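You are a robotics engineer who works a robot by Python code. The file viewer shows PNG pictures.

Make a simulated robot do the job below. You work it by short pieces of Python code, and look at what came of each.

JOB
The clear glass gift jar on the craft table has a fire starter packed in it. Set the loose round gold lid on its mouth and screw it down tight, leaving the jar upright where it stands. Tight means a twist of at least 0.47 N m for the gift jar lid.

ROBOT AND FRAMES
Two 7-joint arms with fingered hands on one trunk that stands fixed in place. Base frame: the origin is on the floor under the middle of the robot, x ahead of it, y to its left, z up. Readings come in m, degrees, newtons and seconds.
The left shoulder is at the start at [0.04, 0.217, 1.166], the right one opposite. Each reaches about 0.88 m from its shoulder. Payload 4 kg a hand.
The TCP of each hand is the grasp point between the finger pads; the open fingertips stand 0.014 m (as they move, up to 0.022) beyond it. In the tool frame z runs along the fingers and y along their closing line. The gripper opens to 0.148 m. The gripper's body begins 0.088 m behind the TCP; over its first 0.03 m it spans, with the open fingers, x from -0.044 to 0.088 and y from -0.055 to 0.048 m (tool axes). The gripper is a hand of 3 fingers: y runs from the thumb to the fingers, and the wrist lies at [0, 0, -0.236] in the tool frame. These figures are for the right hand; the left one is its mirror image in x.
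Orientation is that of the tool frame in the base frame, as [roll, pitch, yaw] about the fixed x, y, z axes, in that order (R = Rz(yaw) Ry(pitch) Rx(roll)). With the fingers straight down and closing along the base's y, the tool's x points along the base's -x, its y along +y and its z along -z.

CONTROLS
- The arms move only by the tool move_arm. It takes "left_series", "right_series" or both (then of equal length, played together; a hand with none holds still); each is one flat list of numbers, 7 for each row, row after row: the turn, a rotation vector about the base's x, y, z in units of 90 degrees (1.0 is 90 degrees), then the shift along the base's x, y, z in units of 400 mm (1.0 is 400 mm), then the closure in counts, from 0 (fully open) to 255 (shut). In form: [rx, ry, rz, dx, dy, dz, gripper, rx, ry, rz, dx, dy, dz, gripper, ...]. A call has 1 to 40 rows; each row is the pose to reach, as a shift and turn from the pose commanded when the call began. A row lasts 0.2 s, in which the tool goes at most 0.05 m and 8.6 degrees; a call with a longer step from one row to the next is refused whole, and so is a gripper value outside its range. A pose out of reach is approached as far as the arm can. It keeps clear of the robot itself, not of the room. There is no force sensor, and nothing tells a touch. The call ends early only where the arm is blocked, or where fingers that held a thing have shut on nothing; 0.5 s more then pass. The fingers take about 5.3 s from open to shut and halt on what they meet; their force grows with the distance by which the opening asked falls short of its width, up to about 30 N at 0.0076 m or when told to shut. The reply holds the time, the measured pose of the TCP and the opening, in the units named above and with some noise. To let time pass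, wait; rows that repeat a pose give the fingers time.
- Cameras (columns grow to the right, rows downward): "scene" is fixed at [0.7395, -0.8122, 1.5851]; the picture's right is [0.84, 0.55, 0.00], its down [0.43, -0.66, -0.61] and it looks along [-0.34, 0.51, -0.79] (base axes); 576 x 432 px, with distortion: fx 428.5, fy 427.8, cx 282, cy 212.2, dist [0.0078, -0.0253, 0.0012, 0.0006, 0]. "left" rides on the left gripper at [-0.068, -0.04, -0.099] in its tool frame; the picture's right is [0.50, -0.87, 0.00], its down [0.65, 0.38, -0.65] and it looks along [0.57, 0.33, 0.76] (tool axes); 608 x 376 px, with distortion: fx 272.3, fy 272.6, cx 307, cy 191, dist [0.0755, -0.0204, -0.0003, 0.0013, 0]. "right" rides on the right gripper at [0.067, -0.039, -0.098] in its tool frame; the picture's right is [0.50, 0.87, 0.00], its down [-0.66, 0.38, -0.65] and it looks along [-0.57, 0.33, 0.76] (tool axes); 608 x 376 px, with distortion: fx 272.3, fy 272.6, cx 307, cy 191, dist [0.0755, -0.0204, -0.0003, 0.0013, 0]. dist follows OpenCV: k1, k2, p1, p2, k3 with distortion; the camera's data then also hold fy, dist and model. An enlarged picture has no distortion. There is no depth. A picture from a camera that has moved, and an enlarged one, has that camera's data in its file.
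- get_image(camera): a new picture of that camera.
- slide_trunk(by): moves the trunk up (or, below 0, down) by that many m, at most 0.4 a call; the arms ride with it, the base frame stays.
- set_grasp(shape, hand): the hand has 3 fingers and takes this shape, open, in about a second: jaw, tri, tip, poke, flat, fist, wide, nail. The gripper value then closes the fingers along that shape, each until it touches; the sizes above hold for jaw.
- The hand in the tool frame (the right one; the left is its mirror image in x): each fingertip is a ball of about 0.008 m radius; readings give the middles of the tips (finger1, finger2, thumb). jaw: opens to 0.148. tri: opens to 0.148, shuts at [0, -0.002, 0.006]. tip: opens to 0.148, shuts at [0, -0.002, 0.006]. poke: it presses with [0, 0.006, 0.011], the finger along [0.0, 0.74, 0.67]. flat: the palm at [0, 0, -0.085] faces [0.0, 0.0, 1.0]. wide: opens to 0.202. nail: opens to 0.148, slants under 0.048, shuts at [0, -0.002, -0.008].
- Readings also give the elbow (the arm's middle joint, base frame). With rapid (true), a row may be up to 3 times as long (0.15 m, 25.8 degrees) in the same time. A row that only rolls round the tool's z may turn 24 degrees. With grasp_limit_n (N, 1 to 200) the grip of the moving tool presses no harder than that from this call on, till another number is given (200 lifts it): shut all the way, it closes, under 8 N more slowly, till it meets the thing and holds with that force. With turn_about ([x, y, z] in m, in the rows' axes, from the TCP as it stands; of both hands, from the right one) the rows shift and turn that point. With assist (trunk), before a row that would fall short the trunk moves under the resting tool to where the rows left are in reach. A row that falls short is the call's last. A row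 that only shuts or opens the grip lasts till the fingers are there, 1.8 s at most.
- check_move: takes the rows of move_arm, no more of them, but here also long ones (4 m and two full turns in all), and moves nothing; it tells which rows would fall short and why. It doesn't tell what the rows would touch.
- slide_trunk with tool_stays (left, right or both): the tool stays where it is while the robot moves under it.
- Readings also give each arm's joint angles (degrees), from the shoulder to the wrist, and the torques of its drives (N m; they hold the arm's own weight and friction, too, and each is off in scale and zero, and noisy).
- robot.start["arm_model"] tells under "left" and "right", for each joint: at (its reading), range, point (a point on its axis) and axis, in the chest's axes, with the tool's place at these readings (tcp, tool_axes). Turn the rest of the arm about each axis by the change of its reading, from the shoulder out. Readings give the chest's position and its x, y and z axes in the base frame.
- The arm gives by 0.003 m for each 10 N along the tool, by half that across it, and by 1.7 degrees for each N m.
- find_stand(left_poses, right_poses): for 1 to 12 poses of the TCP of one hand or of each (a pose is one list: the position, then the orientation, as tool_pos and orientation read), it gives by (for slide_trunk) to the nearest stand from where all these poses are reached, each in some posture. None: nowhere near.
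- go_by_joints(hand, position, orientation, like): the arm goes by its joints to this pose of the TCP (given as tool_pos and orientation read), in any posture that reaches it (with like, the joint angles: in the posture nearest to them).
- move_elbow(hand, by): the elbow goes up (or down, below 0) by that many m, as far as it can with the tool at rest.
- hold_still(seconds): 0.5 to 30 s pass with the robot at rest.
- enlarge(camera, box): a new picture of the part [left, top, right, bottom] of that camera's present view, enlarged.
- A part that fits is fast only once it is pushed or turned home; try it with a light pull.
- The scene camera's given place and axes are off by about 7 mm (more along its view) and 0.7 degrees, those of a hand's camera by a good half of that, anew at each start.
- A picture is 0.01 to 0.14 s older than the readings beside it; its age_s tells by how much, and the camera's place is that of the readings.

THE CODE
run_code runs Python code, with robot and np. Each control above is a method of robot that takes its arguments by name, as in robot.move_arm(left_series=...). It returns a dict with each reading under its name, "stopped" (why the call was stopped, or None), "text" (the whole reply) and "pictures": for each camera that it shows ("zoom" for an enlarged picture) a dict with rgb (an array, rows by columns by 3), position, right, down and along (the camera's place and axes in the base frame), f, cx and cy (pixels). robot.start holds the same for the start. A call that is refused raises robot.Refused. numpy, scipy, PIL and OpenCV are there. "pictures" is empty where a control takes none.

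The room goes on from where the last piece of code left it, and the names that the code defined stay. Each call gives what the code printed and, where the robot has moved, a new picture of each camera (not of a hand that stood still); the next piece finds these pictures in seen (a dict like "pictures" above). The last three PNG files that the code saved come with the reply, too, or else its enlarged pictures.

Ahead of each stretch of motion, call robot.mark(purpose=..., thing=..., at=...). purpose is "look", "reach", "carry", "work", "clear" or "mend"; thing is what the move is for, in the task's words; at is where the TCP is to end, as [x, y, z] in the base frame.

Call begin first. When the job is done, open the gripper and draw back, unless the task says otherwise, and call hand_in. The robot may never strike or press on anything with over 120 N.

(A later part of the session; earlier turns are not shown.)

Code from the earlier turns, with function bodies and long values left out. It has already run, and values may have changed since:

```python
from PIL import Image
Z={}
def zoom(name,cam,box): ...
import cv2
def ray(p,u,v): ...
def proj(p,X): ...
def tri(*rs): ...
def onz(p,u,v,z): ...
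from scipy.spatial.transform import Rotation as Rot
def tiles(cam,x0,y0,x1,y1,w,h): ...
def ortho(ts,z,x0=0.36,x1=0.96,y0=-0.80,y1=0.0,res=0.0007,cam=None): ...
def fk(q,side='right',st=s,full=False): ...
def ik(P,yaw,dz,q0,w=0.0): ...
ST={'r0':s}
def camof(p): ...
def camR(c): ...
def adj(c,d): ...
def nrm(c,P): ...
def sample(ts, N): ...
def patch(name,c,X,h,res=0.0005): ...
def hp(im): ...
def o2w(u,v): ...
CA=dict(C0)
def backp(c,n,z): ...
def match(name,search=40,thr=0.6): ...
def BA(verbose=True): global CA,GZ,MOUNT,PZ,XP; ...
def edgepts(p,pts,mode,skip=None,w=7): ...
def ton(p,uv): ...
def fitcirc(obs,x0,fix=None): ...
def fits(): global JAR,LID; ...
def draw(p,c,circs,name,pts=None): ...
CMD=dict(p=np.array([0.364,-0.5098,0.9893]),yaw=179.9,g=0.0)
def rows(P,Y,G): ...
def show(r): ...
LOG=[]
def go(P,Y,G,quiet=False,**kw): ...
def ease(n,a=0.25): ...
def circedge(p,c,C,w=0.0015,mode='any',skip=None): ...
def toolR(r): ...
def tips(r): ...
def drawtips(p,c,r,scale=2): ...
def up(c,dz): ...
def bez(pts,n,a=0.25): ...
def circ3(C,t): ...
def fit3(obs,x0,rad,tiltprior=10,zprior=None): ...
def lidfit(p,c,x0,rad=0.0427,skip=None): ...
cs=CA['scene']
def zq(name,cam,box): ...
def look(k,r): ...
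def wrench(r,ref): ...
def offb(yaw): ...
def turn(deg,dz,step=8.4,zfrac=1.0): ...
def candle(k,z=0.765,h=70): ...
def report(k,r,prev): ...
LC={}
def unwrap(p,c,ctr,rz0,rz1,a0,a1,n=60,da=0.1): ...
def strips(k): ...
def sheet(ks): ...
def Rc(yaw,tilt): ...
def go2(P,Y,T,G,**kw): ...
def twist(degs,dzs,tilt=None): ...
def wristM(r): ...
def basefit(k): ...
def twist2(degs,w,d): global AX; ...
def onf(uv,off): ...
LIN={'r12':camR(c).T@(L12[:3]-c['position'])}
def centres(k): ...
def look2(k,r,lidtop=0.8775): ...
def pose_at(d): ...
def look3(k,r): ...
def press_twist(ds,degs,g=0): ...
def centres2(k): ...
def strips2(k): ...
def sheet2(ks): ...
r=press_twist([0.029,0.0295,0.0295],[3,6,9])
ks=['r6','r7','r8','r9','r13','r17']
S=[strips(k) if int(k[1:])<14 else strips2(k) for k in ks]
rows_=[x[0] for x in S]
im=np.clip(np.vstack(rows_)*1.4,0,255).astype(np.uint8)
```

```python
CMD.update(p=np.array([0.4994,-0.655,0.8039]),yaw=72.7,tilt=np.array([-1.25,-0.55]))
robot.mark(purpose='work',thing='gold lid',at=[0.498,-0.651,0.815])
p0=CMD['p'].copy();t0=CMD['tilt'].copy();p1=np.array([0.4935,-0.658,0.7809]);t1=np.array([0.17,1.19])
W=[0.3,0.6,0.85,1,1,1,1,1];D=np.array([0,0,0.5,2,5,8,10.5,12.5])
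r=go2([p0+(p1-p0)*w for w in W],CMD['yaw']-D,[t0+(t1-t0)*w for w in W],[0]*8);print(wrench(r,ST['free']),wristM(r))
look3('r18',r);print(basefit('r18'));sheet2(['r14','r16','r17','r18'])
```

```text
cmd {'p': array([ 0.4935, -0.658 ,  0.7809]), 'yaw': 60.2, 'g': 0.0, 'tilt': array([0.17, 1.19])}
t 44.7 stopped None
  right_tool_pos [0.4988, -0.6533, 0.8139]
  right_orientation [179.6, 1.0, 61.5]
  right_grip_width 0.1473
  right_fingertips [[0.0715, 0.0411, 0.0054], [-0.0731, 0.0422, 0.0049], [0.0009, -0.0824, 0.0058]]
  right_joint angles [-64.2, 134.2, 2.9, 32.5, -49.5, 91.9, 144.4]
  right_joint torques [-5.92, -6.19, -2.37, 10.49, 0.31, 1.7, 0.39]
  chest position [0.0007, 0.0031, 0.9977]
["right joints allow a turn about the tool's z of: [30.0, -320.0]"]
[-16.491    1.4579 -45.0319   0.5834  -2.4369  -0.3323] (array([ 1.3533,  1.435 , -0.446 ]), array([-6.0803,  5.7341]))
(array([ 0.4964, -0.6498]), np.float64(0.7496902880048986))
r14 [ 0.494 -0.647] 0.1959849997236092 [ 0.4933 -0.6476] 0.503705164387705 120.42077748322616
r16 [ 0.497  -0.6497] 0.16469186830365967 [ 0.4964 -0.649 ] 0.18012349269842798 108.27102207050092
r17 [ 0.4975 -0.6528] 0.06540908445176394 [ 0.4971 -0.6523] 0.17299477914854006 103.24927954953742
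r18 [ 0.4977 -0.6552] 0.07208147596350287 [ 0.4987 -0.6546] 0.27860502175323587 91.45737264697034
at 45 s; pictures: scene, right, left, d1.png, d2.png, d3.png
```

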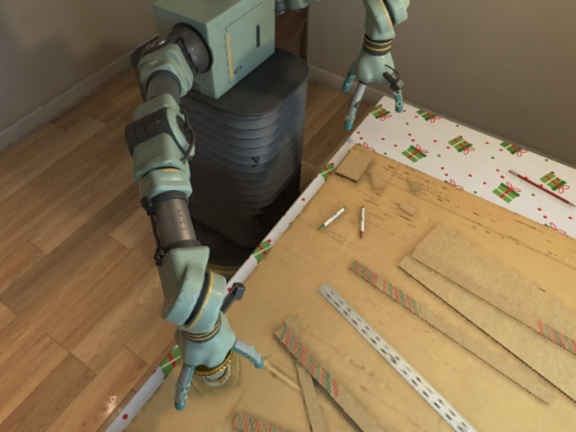

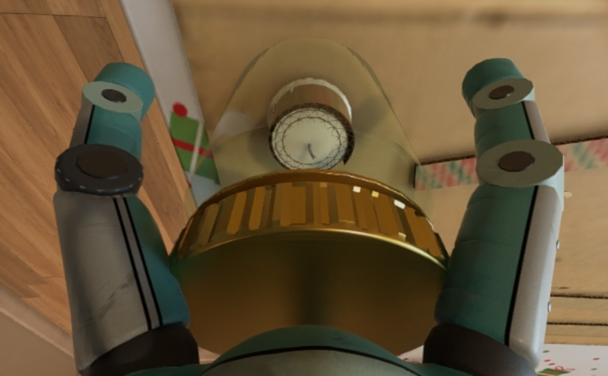

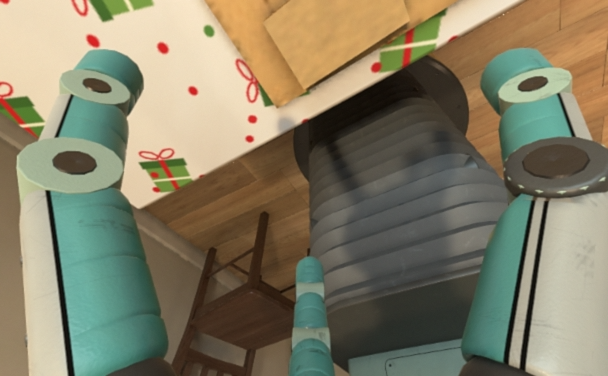

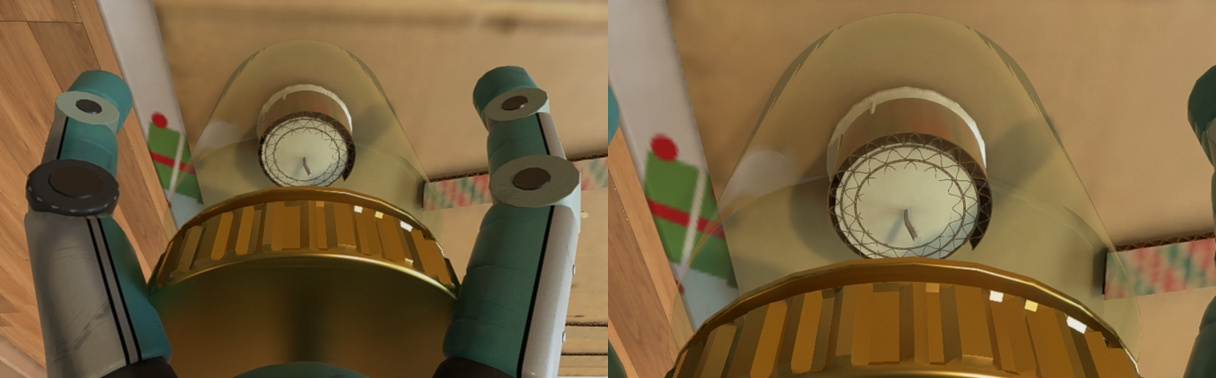

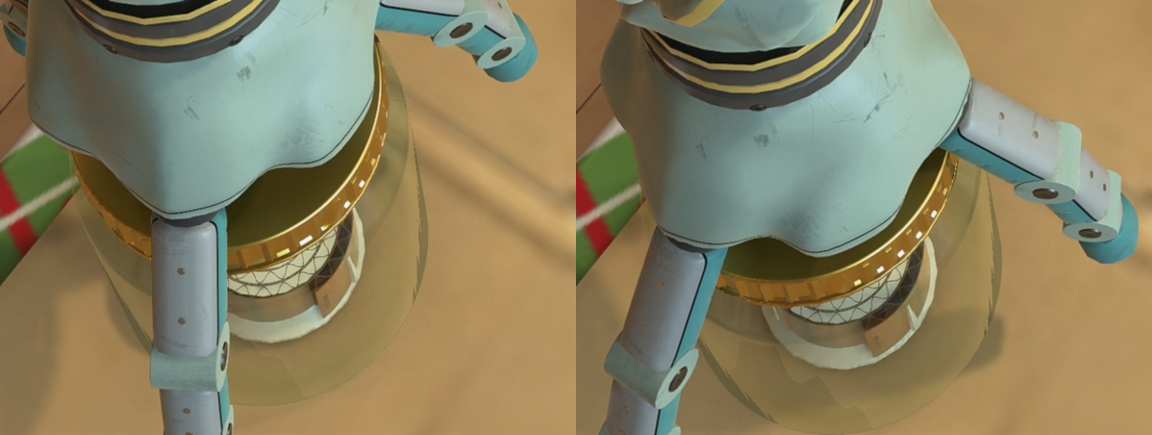

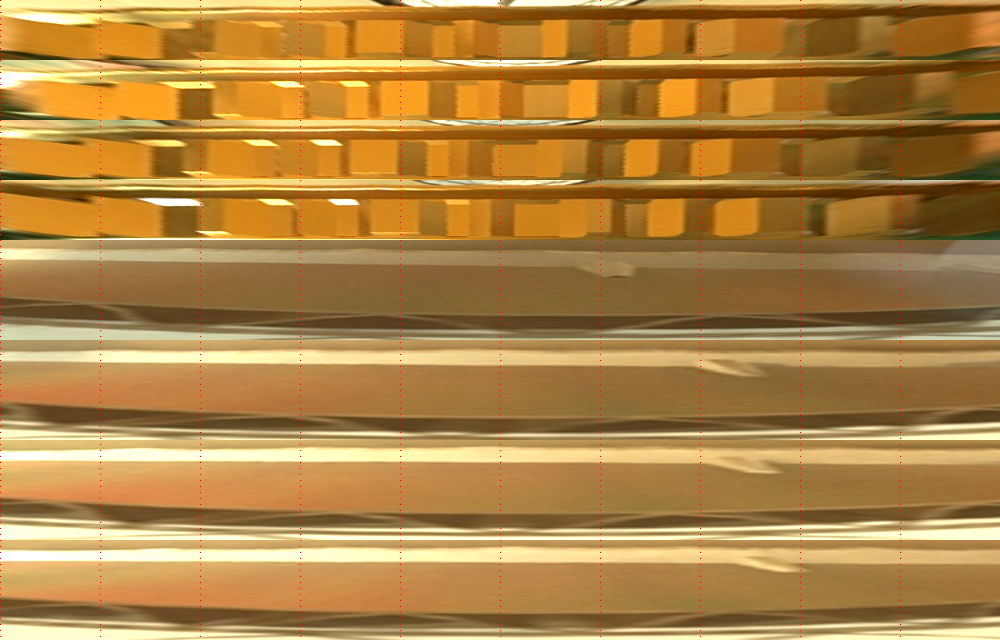

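```python
free=[ST[k] for k in ('r0','r1','r2','r5','r6','r13','free')]
def geom(r):
    P,R,ax,pt=fk(r['right_joint angles'],st=r,full=True);return P,R,ax,pt,P-0.236*R[:,2]
def greg(r):
    P,R,ax,pt,W=geom(r);ez=np.array([0,0,1.]);Eb=pt[3]
    A=np.zeros((4,2))
    for i in range(4):
        A[i,0]=np.cross(Eb-pt[i],ez)@ax[i] if i<3 else 0;A[i,1]=np.cross(W-pt[i],ez)@ax[i]
    return A
A=np.vstack([greg(r) for r in free]);b=np.concatenate([r['right_joint torques'][:4] for r in free])
gw=np.linalg.lstsq(A,b,rcond=None)[0];print(gw);print(np.hstack([(A@gw).reshape(-1,4),b.reshape(-1,4)]))
off=(b-A@gw).reshape(-1,4)[3:].mean(0)
for k in ('r7','r8','r9','r10','r11','r12','r15','r16','r17','r18'):
    r=ST[k];P,R,ax,pt,W=geom(r);M=wristM(r)[0];Fl=np.array([-M[1],M[0],0])/0.3
    dt=np.array(r['right_joint torques'][:4])-greg(r)@gw-off
    out=[(dt[i]-(M+np.cross(W-pt[i],Fl))@ax[i])/(np.cross(W-pt[i],[0,0,-1.])@ax[i]) for i in range(4)]
    ca=np.array(r['chest axes'][2][:2])-[0.0046,-0.0024]
    print(k,np.round(out,1),'chest tilt',round(np.linalg.norm(ca)*1e3,2),'t7',r['right_joint torques'][6])
print([r['right_joint torques'][6] for r in free])
# turn of the fire starter's top pattern about its own middle
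def topring(k):
    c=CA[k];p=Z[k+'_top'];L,B,az=centres2(k);C=np.r_[B[:2],0.779,0.0205]
    for w in (0.004,0.002,0.001):
        e=circedge(p,c,C,w,skip=lambda t:abs((t-az+180)%360-180)>125);C,m=fitcirc([(c,ton(p,e))],C,fix={2:0.779})
    return unwrap(p,c,C,(0.024,0.779),(0.012,0.779),az-125,az+125,n=70,da=0.25)[:,:1000],unwrap(Z[k+'_lid'],c,L,(0.0435,L[2]-0.013),(0.0435,L[2]-0.003),az-40,az+40,n=20,da=0.1)[:,:800],C
TR={k:topring(k) for k in ('r14','r16','r17','r18')}
def shift(a,b,m):
    x=cv2.matchTemplate(b,a[:,m:-m],cv2.TM_CCOEFF_NORMED);i=np.unravel_index(x.argmax(),x.shape);return i[1]-m,round(float(x.max()),2)
gx=lambda im:cv2.GaussianBlur(np.abs(cv2.Sobel(np.log(im[...,0].astype(np.float32)+20),cv2.CV_32F,1,0))**0.5,(0,0),2)
for a,b in (('r14','r16'),('r16','r17'),('r16','r18'),('r17','r18')):
    s1=shift(hp(TR[a][0])[5:-5],hp(TR[b][0]),70);s2=shift(gx(TR[a][1]),gx(TR[b][1]),45);print(a,b,s1,s2,'lid on jar',s1[0]*.25-s2[0]*.1)
Image.fromarray(np.vstack([v[0] for v in TR.values()])).save('d3.png')
```

```text
[37.2973 12.6527]
[[ 5.5906 14.7604  4.0865 -2.036   4.77   18.52    5.11   -3.67  ]
 [ 5.6109 14.7428  4.0757 -2.0472  4.86   17.64    5.27   -3.12  ]
 [15.196   6.0025  3.817  -1.7197 11.73    5.9     4.88   -2.67  ]
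 [13.9851  8.3534  2.1073 -2.5555 10.44   11.62    2.69   -4.96  ]
 [13.2519  8.9099  2.602  -2.4096 11.32   11.65    3.76   -4.79  ]
 [13.7339  8.6888  2.0342 -2.8741 10.43   10.99    2.12   -4.75  ]
 [13.7465  8.6138  2.0893 -2.8336  9.5    11.21    2.2    -5.15  ]]
r7 [10.4 13.8 15.8 12.4] chest tilt 2.26 t7 -0.04
r8 [10.8 17.2 15.1 15.4] chest tilt 2.16 t7 0.05
r9 [ 9.6 20.8 17.2 17. ] chest tilt 2.22 t7 0.19
r10 [17.3 31.7 32.4 27.6] chest tilt 3.98 t7 0.27
r11 [33.7 50.2 52.6 51.6] chest tilt 7.0 t7 0.38
r12 [29.2 43.7 42.2 42.5] chest tilt 6.56 t7 0.33
r15 [28.2 49.6 38.6 47.7] chest tilt 6.86 t7 -0.03
r16 [44.4 88.7 68.  65.4] chest tilt 10.15 t7 0.5
r17 [12.3 20.3 17.  18.2] chest tilt 2.69 t7 0.01
r18 [35.7 77.5 66.9 54.3] chest tilt 7.13 t7 0.39
[-0.06, -0.06, 0.01, -0.03, 0.01, -0.03, -0.01]
r14 [ 0.494 -0.647] 0.1959849997236092 [ 0.4933 -0.6476] 0.503705164387705 120.42077748322616
r16 [ 0.497  -0.6497] 0.16469186830365967 [ 0.4964 -0.649 ] 0.18012349269842798 108.27102207050092
r17 [ 0.4975 -0.6528] 0.06540908445176394 [ 0.4971 -0.6523] 0.17299477914854006 103.24927954953742
r18 [ 0.4977 -0.6552] 0.07208147596350287 [ 0.4987 -0.6546] 0.27860502175323587 91.45737264697034
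r14 r16 (np.int64(-38), 0.63) (np.int64(27), 0.4) lid on jar -12.2
r16 r17 (np.int64(6), 0.98) (np.int64(-32), 0.56) lid on jar 4.7
r16 r18 (np.int64(15), 0.92) (np.int64(-11), 0.7) lid on jar 4.85
r17 r18 (np.int64(10), 0.92) (np.int64(23), 0.64) lid on jar 0.19999999999999973
at 45 s; pictures: d3.png
```

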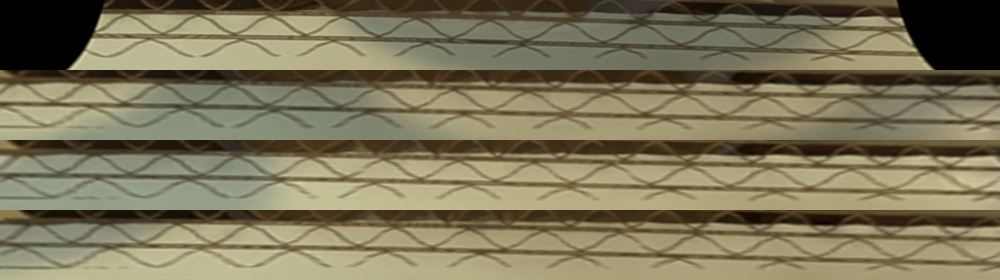

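```python
Rs=[];bs=[];used=[]
for j,(cmd,r) in enumerate(LOG):
    if r['clock']>41.5: break
    P,R,ax,pt,W=geom(r);tl=cmd.get('tilt',np.zeros(2))
    Rcmd=Rc(cmd['yaw'],tl)*Rot.from_euler('x',180,degrees=True)
    dr=(Rot.from_matrix(toolR(r))*Rcmd.inv()).as_rotvec();dp=np.array(r['right_tool_pos'])-cmd['p']
    cr=Rot.from_matrix(np.array(r['chest axes']).T).as_rotvec();cp=np.array(r['chest position'])-[0,0,1.046 if r['clock']<37 else 0.998]
    dr=dr-cr;dp=dp-cp-np.cross(cr,P-np.array(r['chest position']))
    tau=np.array(r['right_joint torques']);tau[:4]-=greg(r)@gw+off;tau[4:]-=[0,-0.09,-0.025]
    J=np.vstack([np.cross(ax,P-pt).T,ax.T]);w=np.r_[[1/0.001]*3,[1/np.radians(0.12)]*3]
    Rs.append(np.hstack([J*tau,np.eye(6)])*w[:,None]);bs.append(np.r_[dp,dr]*w);used.append((r['clock'],np.degrees(dr).round(2),tau.round(2)))
for u_ in used: print(*u_)
A=np.vstack(Rs[3:]);b=np.concatenate(bs[3:]);x=np.linalg.lstsq(A,b,rcond=None)[0];res=b-A@x
sd=np.sqrt(np.diag(np.linalg.inv(A.T@A))*(res@res)/(len(b)-len(x)))
print('deg per read Nm',np.degrees(x[:7]),np.degrees(sd[:7]),'rms',res.std())
```

```text
7.2 [0.23 0.06 0.1 ] [-0.21 -2.83  0.58  1.29 -0.12 -0.11  0.04]
9.1 [0.12 0.13 0.1 ] [-2.01 -2.28 -0.17  1.84  0.   -0.16  0.01]
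10.2 [0.23 0.06 0.1 ] [-1.07 -2.84  0.58  1.18 -0.03  0.   -0.02]
15.1 [-0.23 -0.16  0.1 ] [-0.29  0.54  0.1  -0.16  0.14  0.1  -0.  ]
16.9 [-0.15 -0.16  0.  ] [ 1.32  0.01  0.67 -0.14  0.06 -0.04  0.04]
17.8 [-0.24 -0.38  0.11] [-3.94 -1.62 -0.74  2.75  0.91 -0.04 -0.02]
21.2 [-0.12 -0.38  0.4 ] [-4.91 -3.56 -1.61  3.38  0.24  0.25  0.08]
25.3 [ 0.06 -0.58  0.59] [-4.22 -4.91 -1.76  3.72  0.05  0.04  0.22]
26.9 [-0.21 -0.68  0.9 ] [-7.45 -7.35 -2.96  6.1   0.19 -0.07  0.3 ]
28.8 [-0.13 -1.27  1.3 ] [-14.39  -9.08  -2.44  12.94   1.54   0.66   0.4 ]
30.3 [ 0.44 -1.31  1.49] [-12.94 -10.13  -4.01   9.53  -0.28  -0.3    0.36]
32.7 [ 0.09 -0.66 -0.  ] [-1.57 -2.12 -1.37  1.91 -0.63  0.27 -0.12]
36.1 [-0.22 -0.16  0.1 ] [-0.05 -0.42 -0.4   0.37 -0.18 -0.06 -0.  ]
39.2 [-0.82 -1.56  0.11] [-12.88 -11.24  -4.58  10.64  -0.32  -0.1   -0.  ]
41.1 [-1.25 -1.62  1.72] [-20.85 -19.41  -7.18  15.62  -0.15   0.72   0.52]
deg per read Nm [-0.142  -0.05    0.1661  0.0244 -0.2202 -0.064  -2.079 ] [0.018  0.0098 0.0462 0.0219 0.1158 0.2244 0.4082] rms 1.6890330408370258
at 45 s; pictures: none, as the robot has not moved
```

```python
robot.mark(purpose='mend',thing='gift jar',at=[0.494,-0.650,0.817])
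p0=CMD['p'].copy();t0=CMD['tilt'].copy();p1=np.array([0.5000,-0.6548,0.8085]);t1=np.array([-0.4,0.2]);p2=p1+[-0.005,0.002,0]
P=[p0+(p1-p0)*w for w in (0.3,0.65,0.92)]+[p1+(p2-p1)*w for w in (0.1,0.35,0.6,0.85,1)]
T=[t0+(t1-t0)*w for w in (0.3,0.65,0.92)]+[t1*(1-w) for w in (0.1,0.35,0.6,0.85,1)]
Y=CMD['yaw']+np.array([1.2,2.4,3.6,7,14,21,27.5,31])
r=go2(P,Y,T,[0]*8);print(wrench(r,ST['free']),wristM(r))
look3('r19',r);print(basefit('r19'));sheet2(['r16','r17','r18','r19'])
TR['r19']=topring('r19')
for a,b in (('r16','r19'),('r17','r19'),('r18','r19')):
    s1=shift(hp(TR[a][0])[5:-5],hp(TR[b][0]),40);s2=shift(gx(TR[a][1]),gx(TR[b][1]),55);print(a,b,s1,s2,'lid on jar',s1[0]*.25-s2[0]*.1)
```

```text
cmd {'p': array([ 0.495 , -0.6528,  0.8085]), 'yaw': 91.2, 'g': 0.0, 'tilt': array([-0.,  0.])}
t 47.0 stopped None
  right_tool_pos [0.4948, -0.6514, 0.8163]
  right_orientation [-179.7, 0.0, 90.8]
  right_grip_width 0.1477
  right_fingertips [[0.0715, 0.0411, 0.0054], [-0.0712, 0.0421, 0.0062], [-0.0005, -0.0806, 0.0071]]
  right_joint angles [-59.8, 132.9, 3.9, 38.0, -52.8, 90.2, 118.1]
  right_joint torques [8.73, 7.92, 1.59, -4.34, -0.01, 0.1, -0.15]
  chest position [0.0042, -0.0012, 0.998]
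["right joints allow a turn about the tool's z of: [60.0, -290.0]"]
[-2.9814 -2.0678 -3.3774  0.3798 -0.5975  0.1432] (array([0.2083, 0.2681, 0.1195]), array([-1.1358,  0.8828]))
(array([ 0.4968, -0.6506]), np.float64(0.19424846985828872))
r16 [ 0.497  -0.6497] 0.16469186830365967 [ 0.4964 -0.649 ] 0.18012349269842798 108.27102207050092
r17 [ 0.4975 -0.6528] 0.06540908445176394 [ 0.4971 -0.6523] 0.17299477914854006 103.24927954953742
r18 [ 0.4977 -0.6552] 0.07208147596350287 [ 0.4987 -0.6546] 0.27860502175323587 91.45737264697034
r19 [ 0.4951 -0.6532] 0.219160160068968 [ 0.4953 -0.6533] 0.21828125270169363 120.636042697665
r19 [ 0.4951 -0.6532] 0.219160160068968 [ 0.4953 -0.6533] 0.21828125270169363 120.636042697665
r16 r19 (np.int64(5), 0.9) (np.int64(-31), 0.3) lid on jar 4.35
r17 r19 (np.int64(0), 0.9) (np.int64(3), 0.62) lid on jar -0.30000000000000004
r18 r19 (np.int64(-11), 0.79) (np.int64(-22), 0.3) lid on jar -0.5499999999999998
at 47 s; pictures: scene, right, left, d1.png, d2.png, d3.png
```

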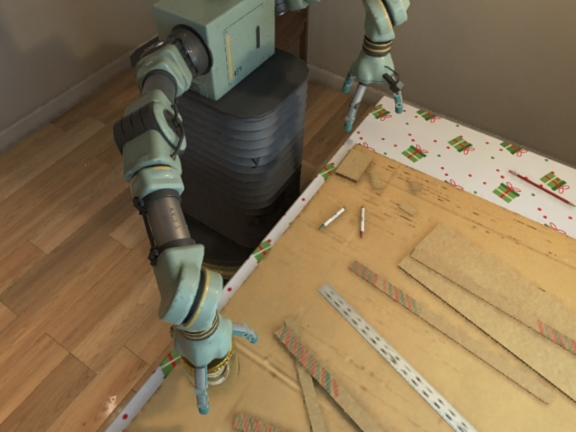

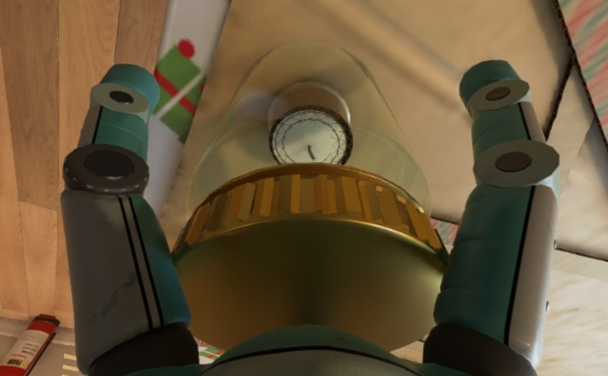

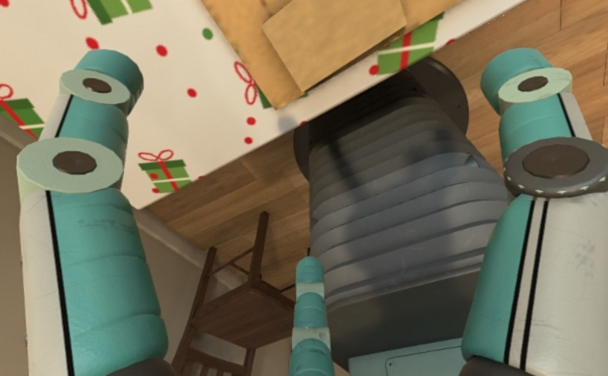

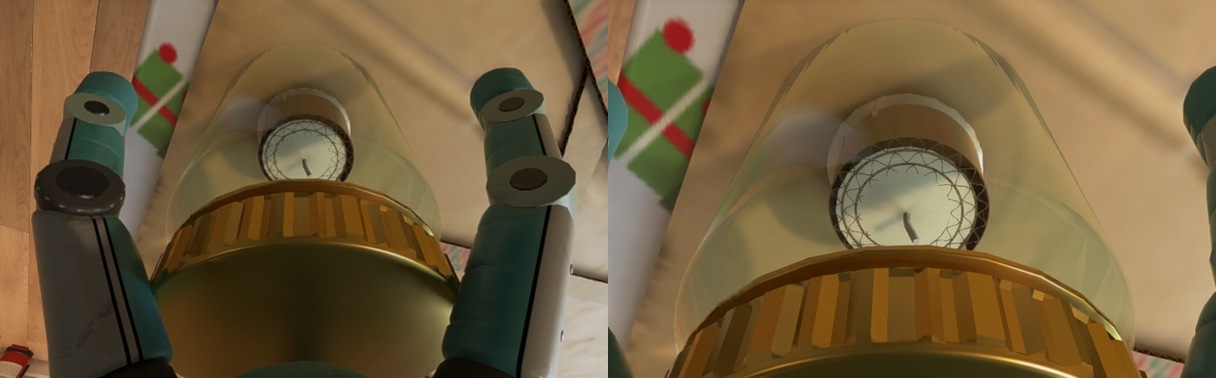

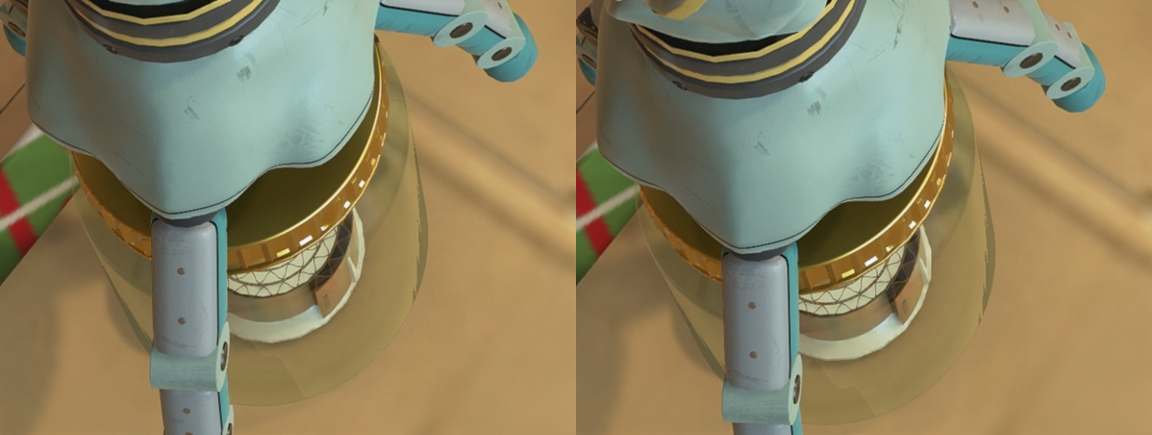

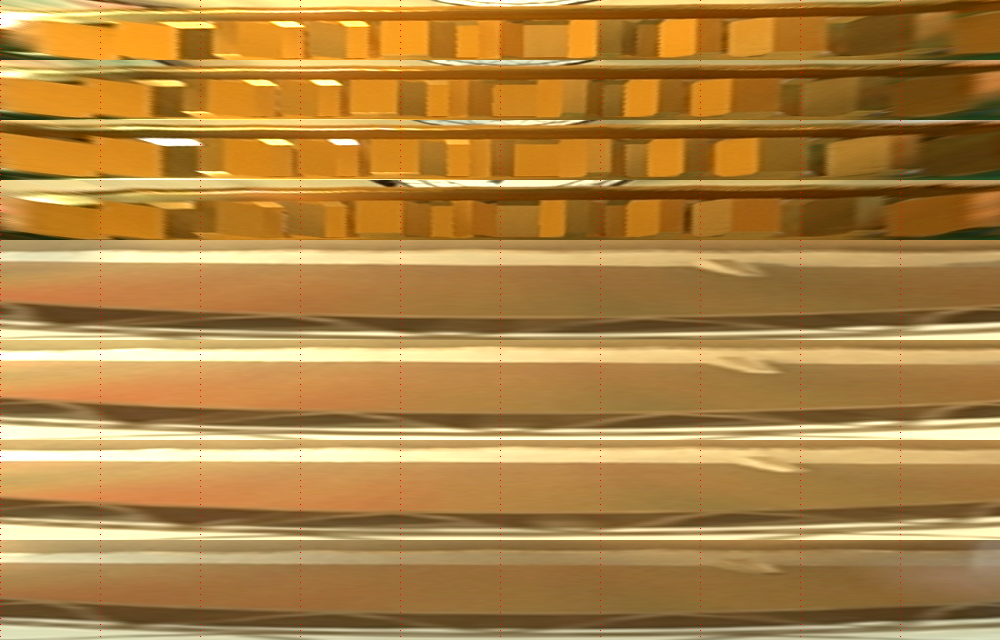

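```python
robot.mark(purpose='clear',thing='gold lid',at=[0.494,-0.651,0.995])
r=robot.slide_trunk(by=0.18);show(r)
p,c=look2('r20',r);print(basefit('r20'))
L=np.array([0.495,-0.653,0.8773])
for i in range(2): L,C2,e,m=lidfit(p,c,L)
print(L,np.degrees(C2[4:]),m)
Image.fromarray(np.hstack([Z['s_jar']['rgb'],zq('e1','scene',[155,305,275,415])['rgb']])).save('d1.png')
Image.fromarray(np.hstack([Z['s_all']['rgb'],zq('e2','scene',[100,150,476,432])['rgb']])).save('d2.png')
```

```text
t 49.8 stopped None
  right_tool_pos [0.4934, -0.6515, 0.9921]
  right_orientation [-179.5, -0.2, 91.0]
  right_grip_width 0.1475
  right_fingertips [[0.0715, 0.0411, 0.0054], [-0.0707, 0.0405, 0.0057], [0.0001, -0.0814, 0.0051]]
  right_joint angles [-59.6, 132.3, 5.2, 38.8, -54.4, 90.1, 118.6]
  right_joint torques [11.11, 10.75, 1.43, -5.82, -0.09, 0.0, -0.07]
  chest position [0.0057, -0.0029, 1.1758]
(array([ 0.4963, -0.6512]), np.float64(0.21157777920961102))
[ 0.493  -0.6531  0.8772  0.0427 -0.     -0.    ] [-0.912  -2.4728] (np.float64(0.2902202043738311), np.float64(0.17566091178447193))
at 50 s; pictures: scene, right, left, d1.png, d2.png
```

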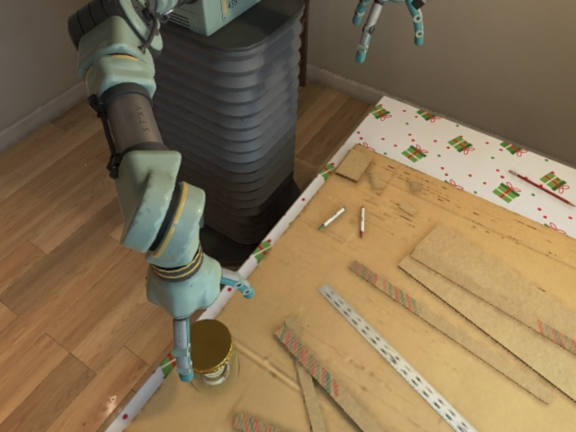

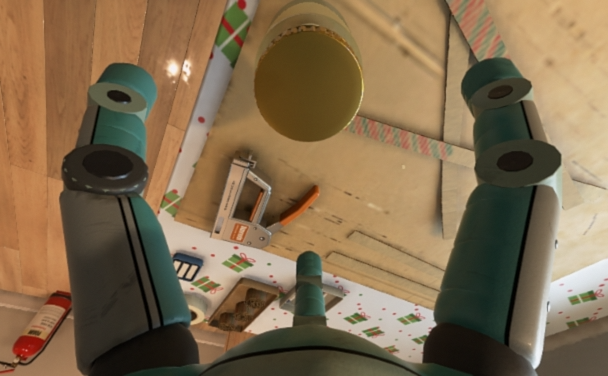

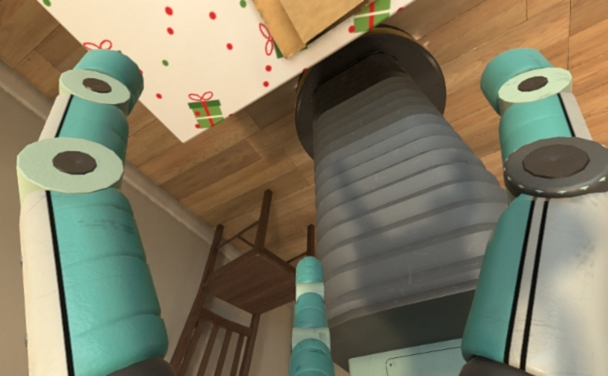

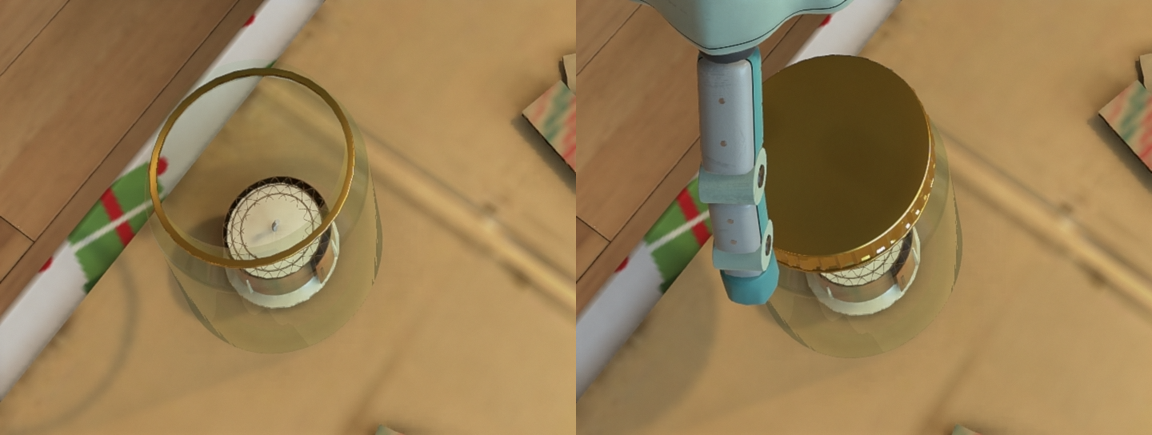

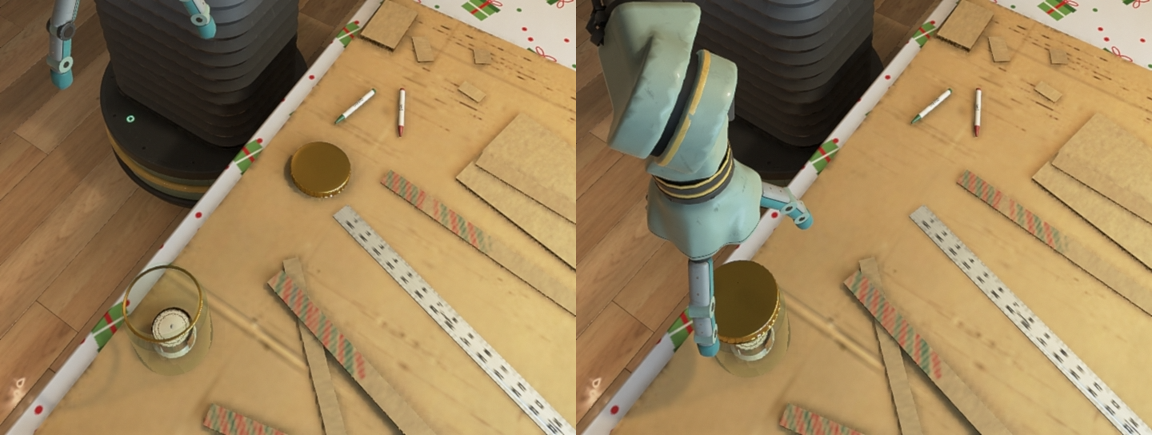

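Request:
hand_in()

```text
Handed in.
```

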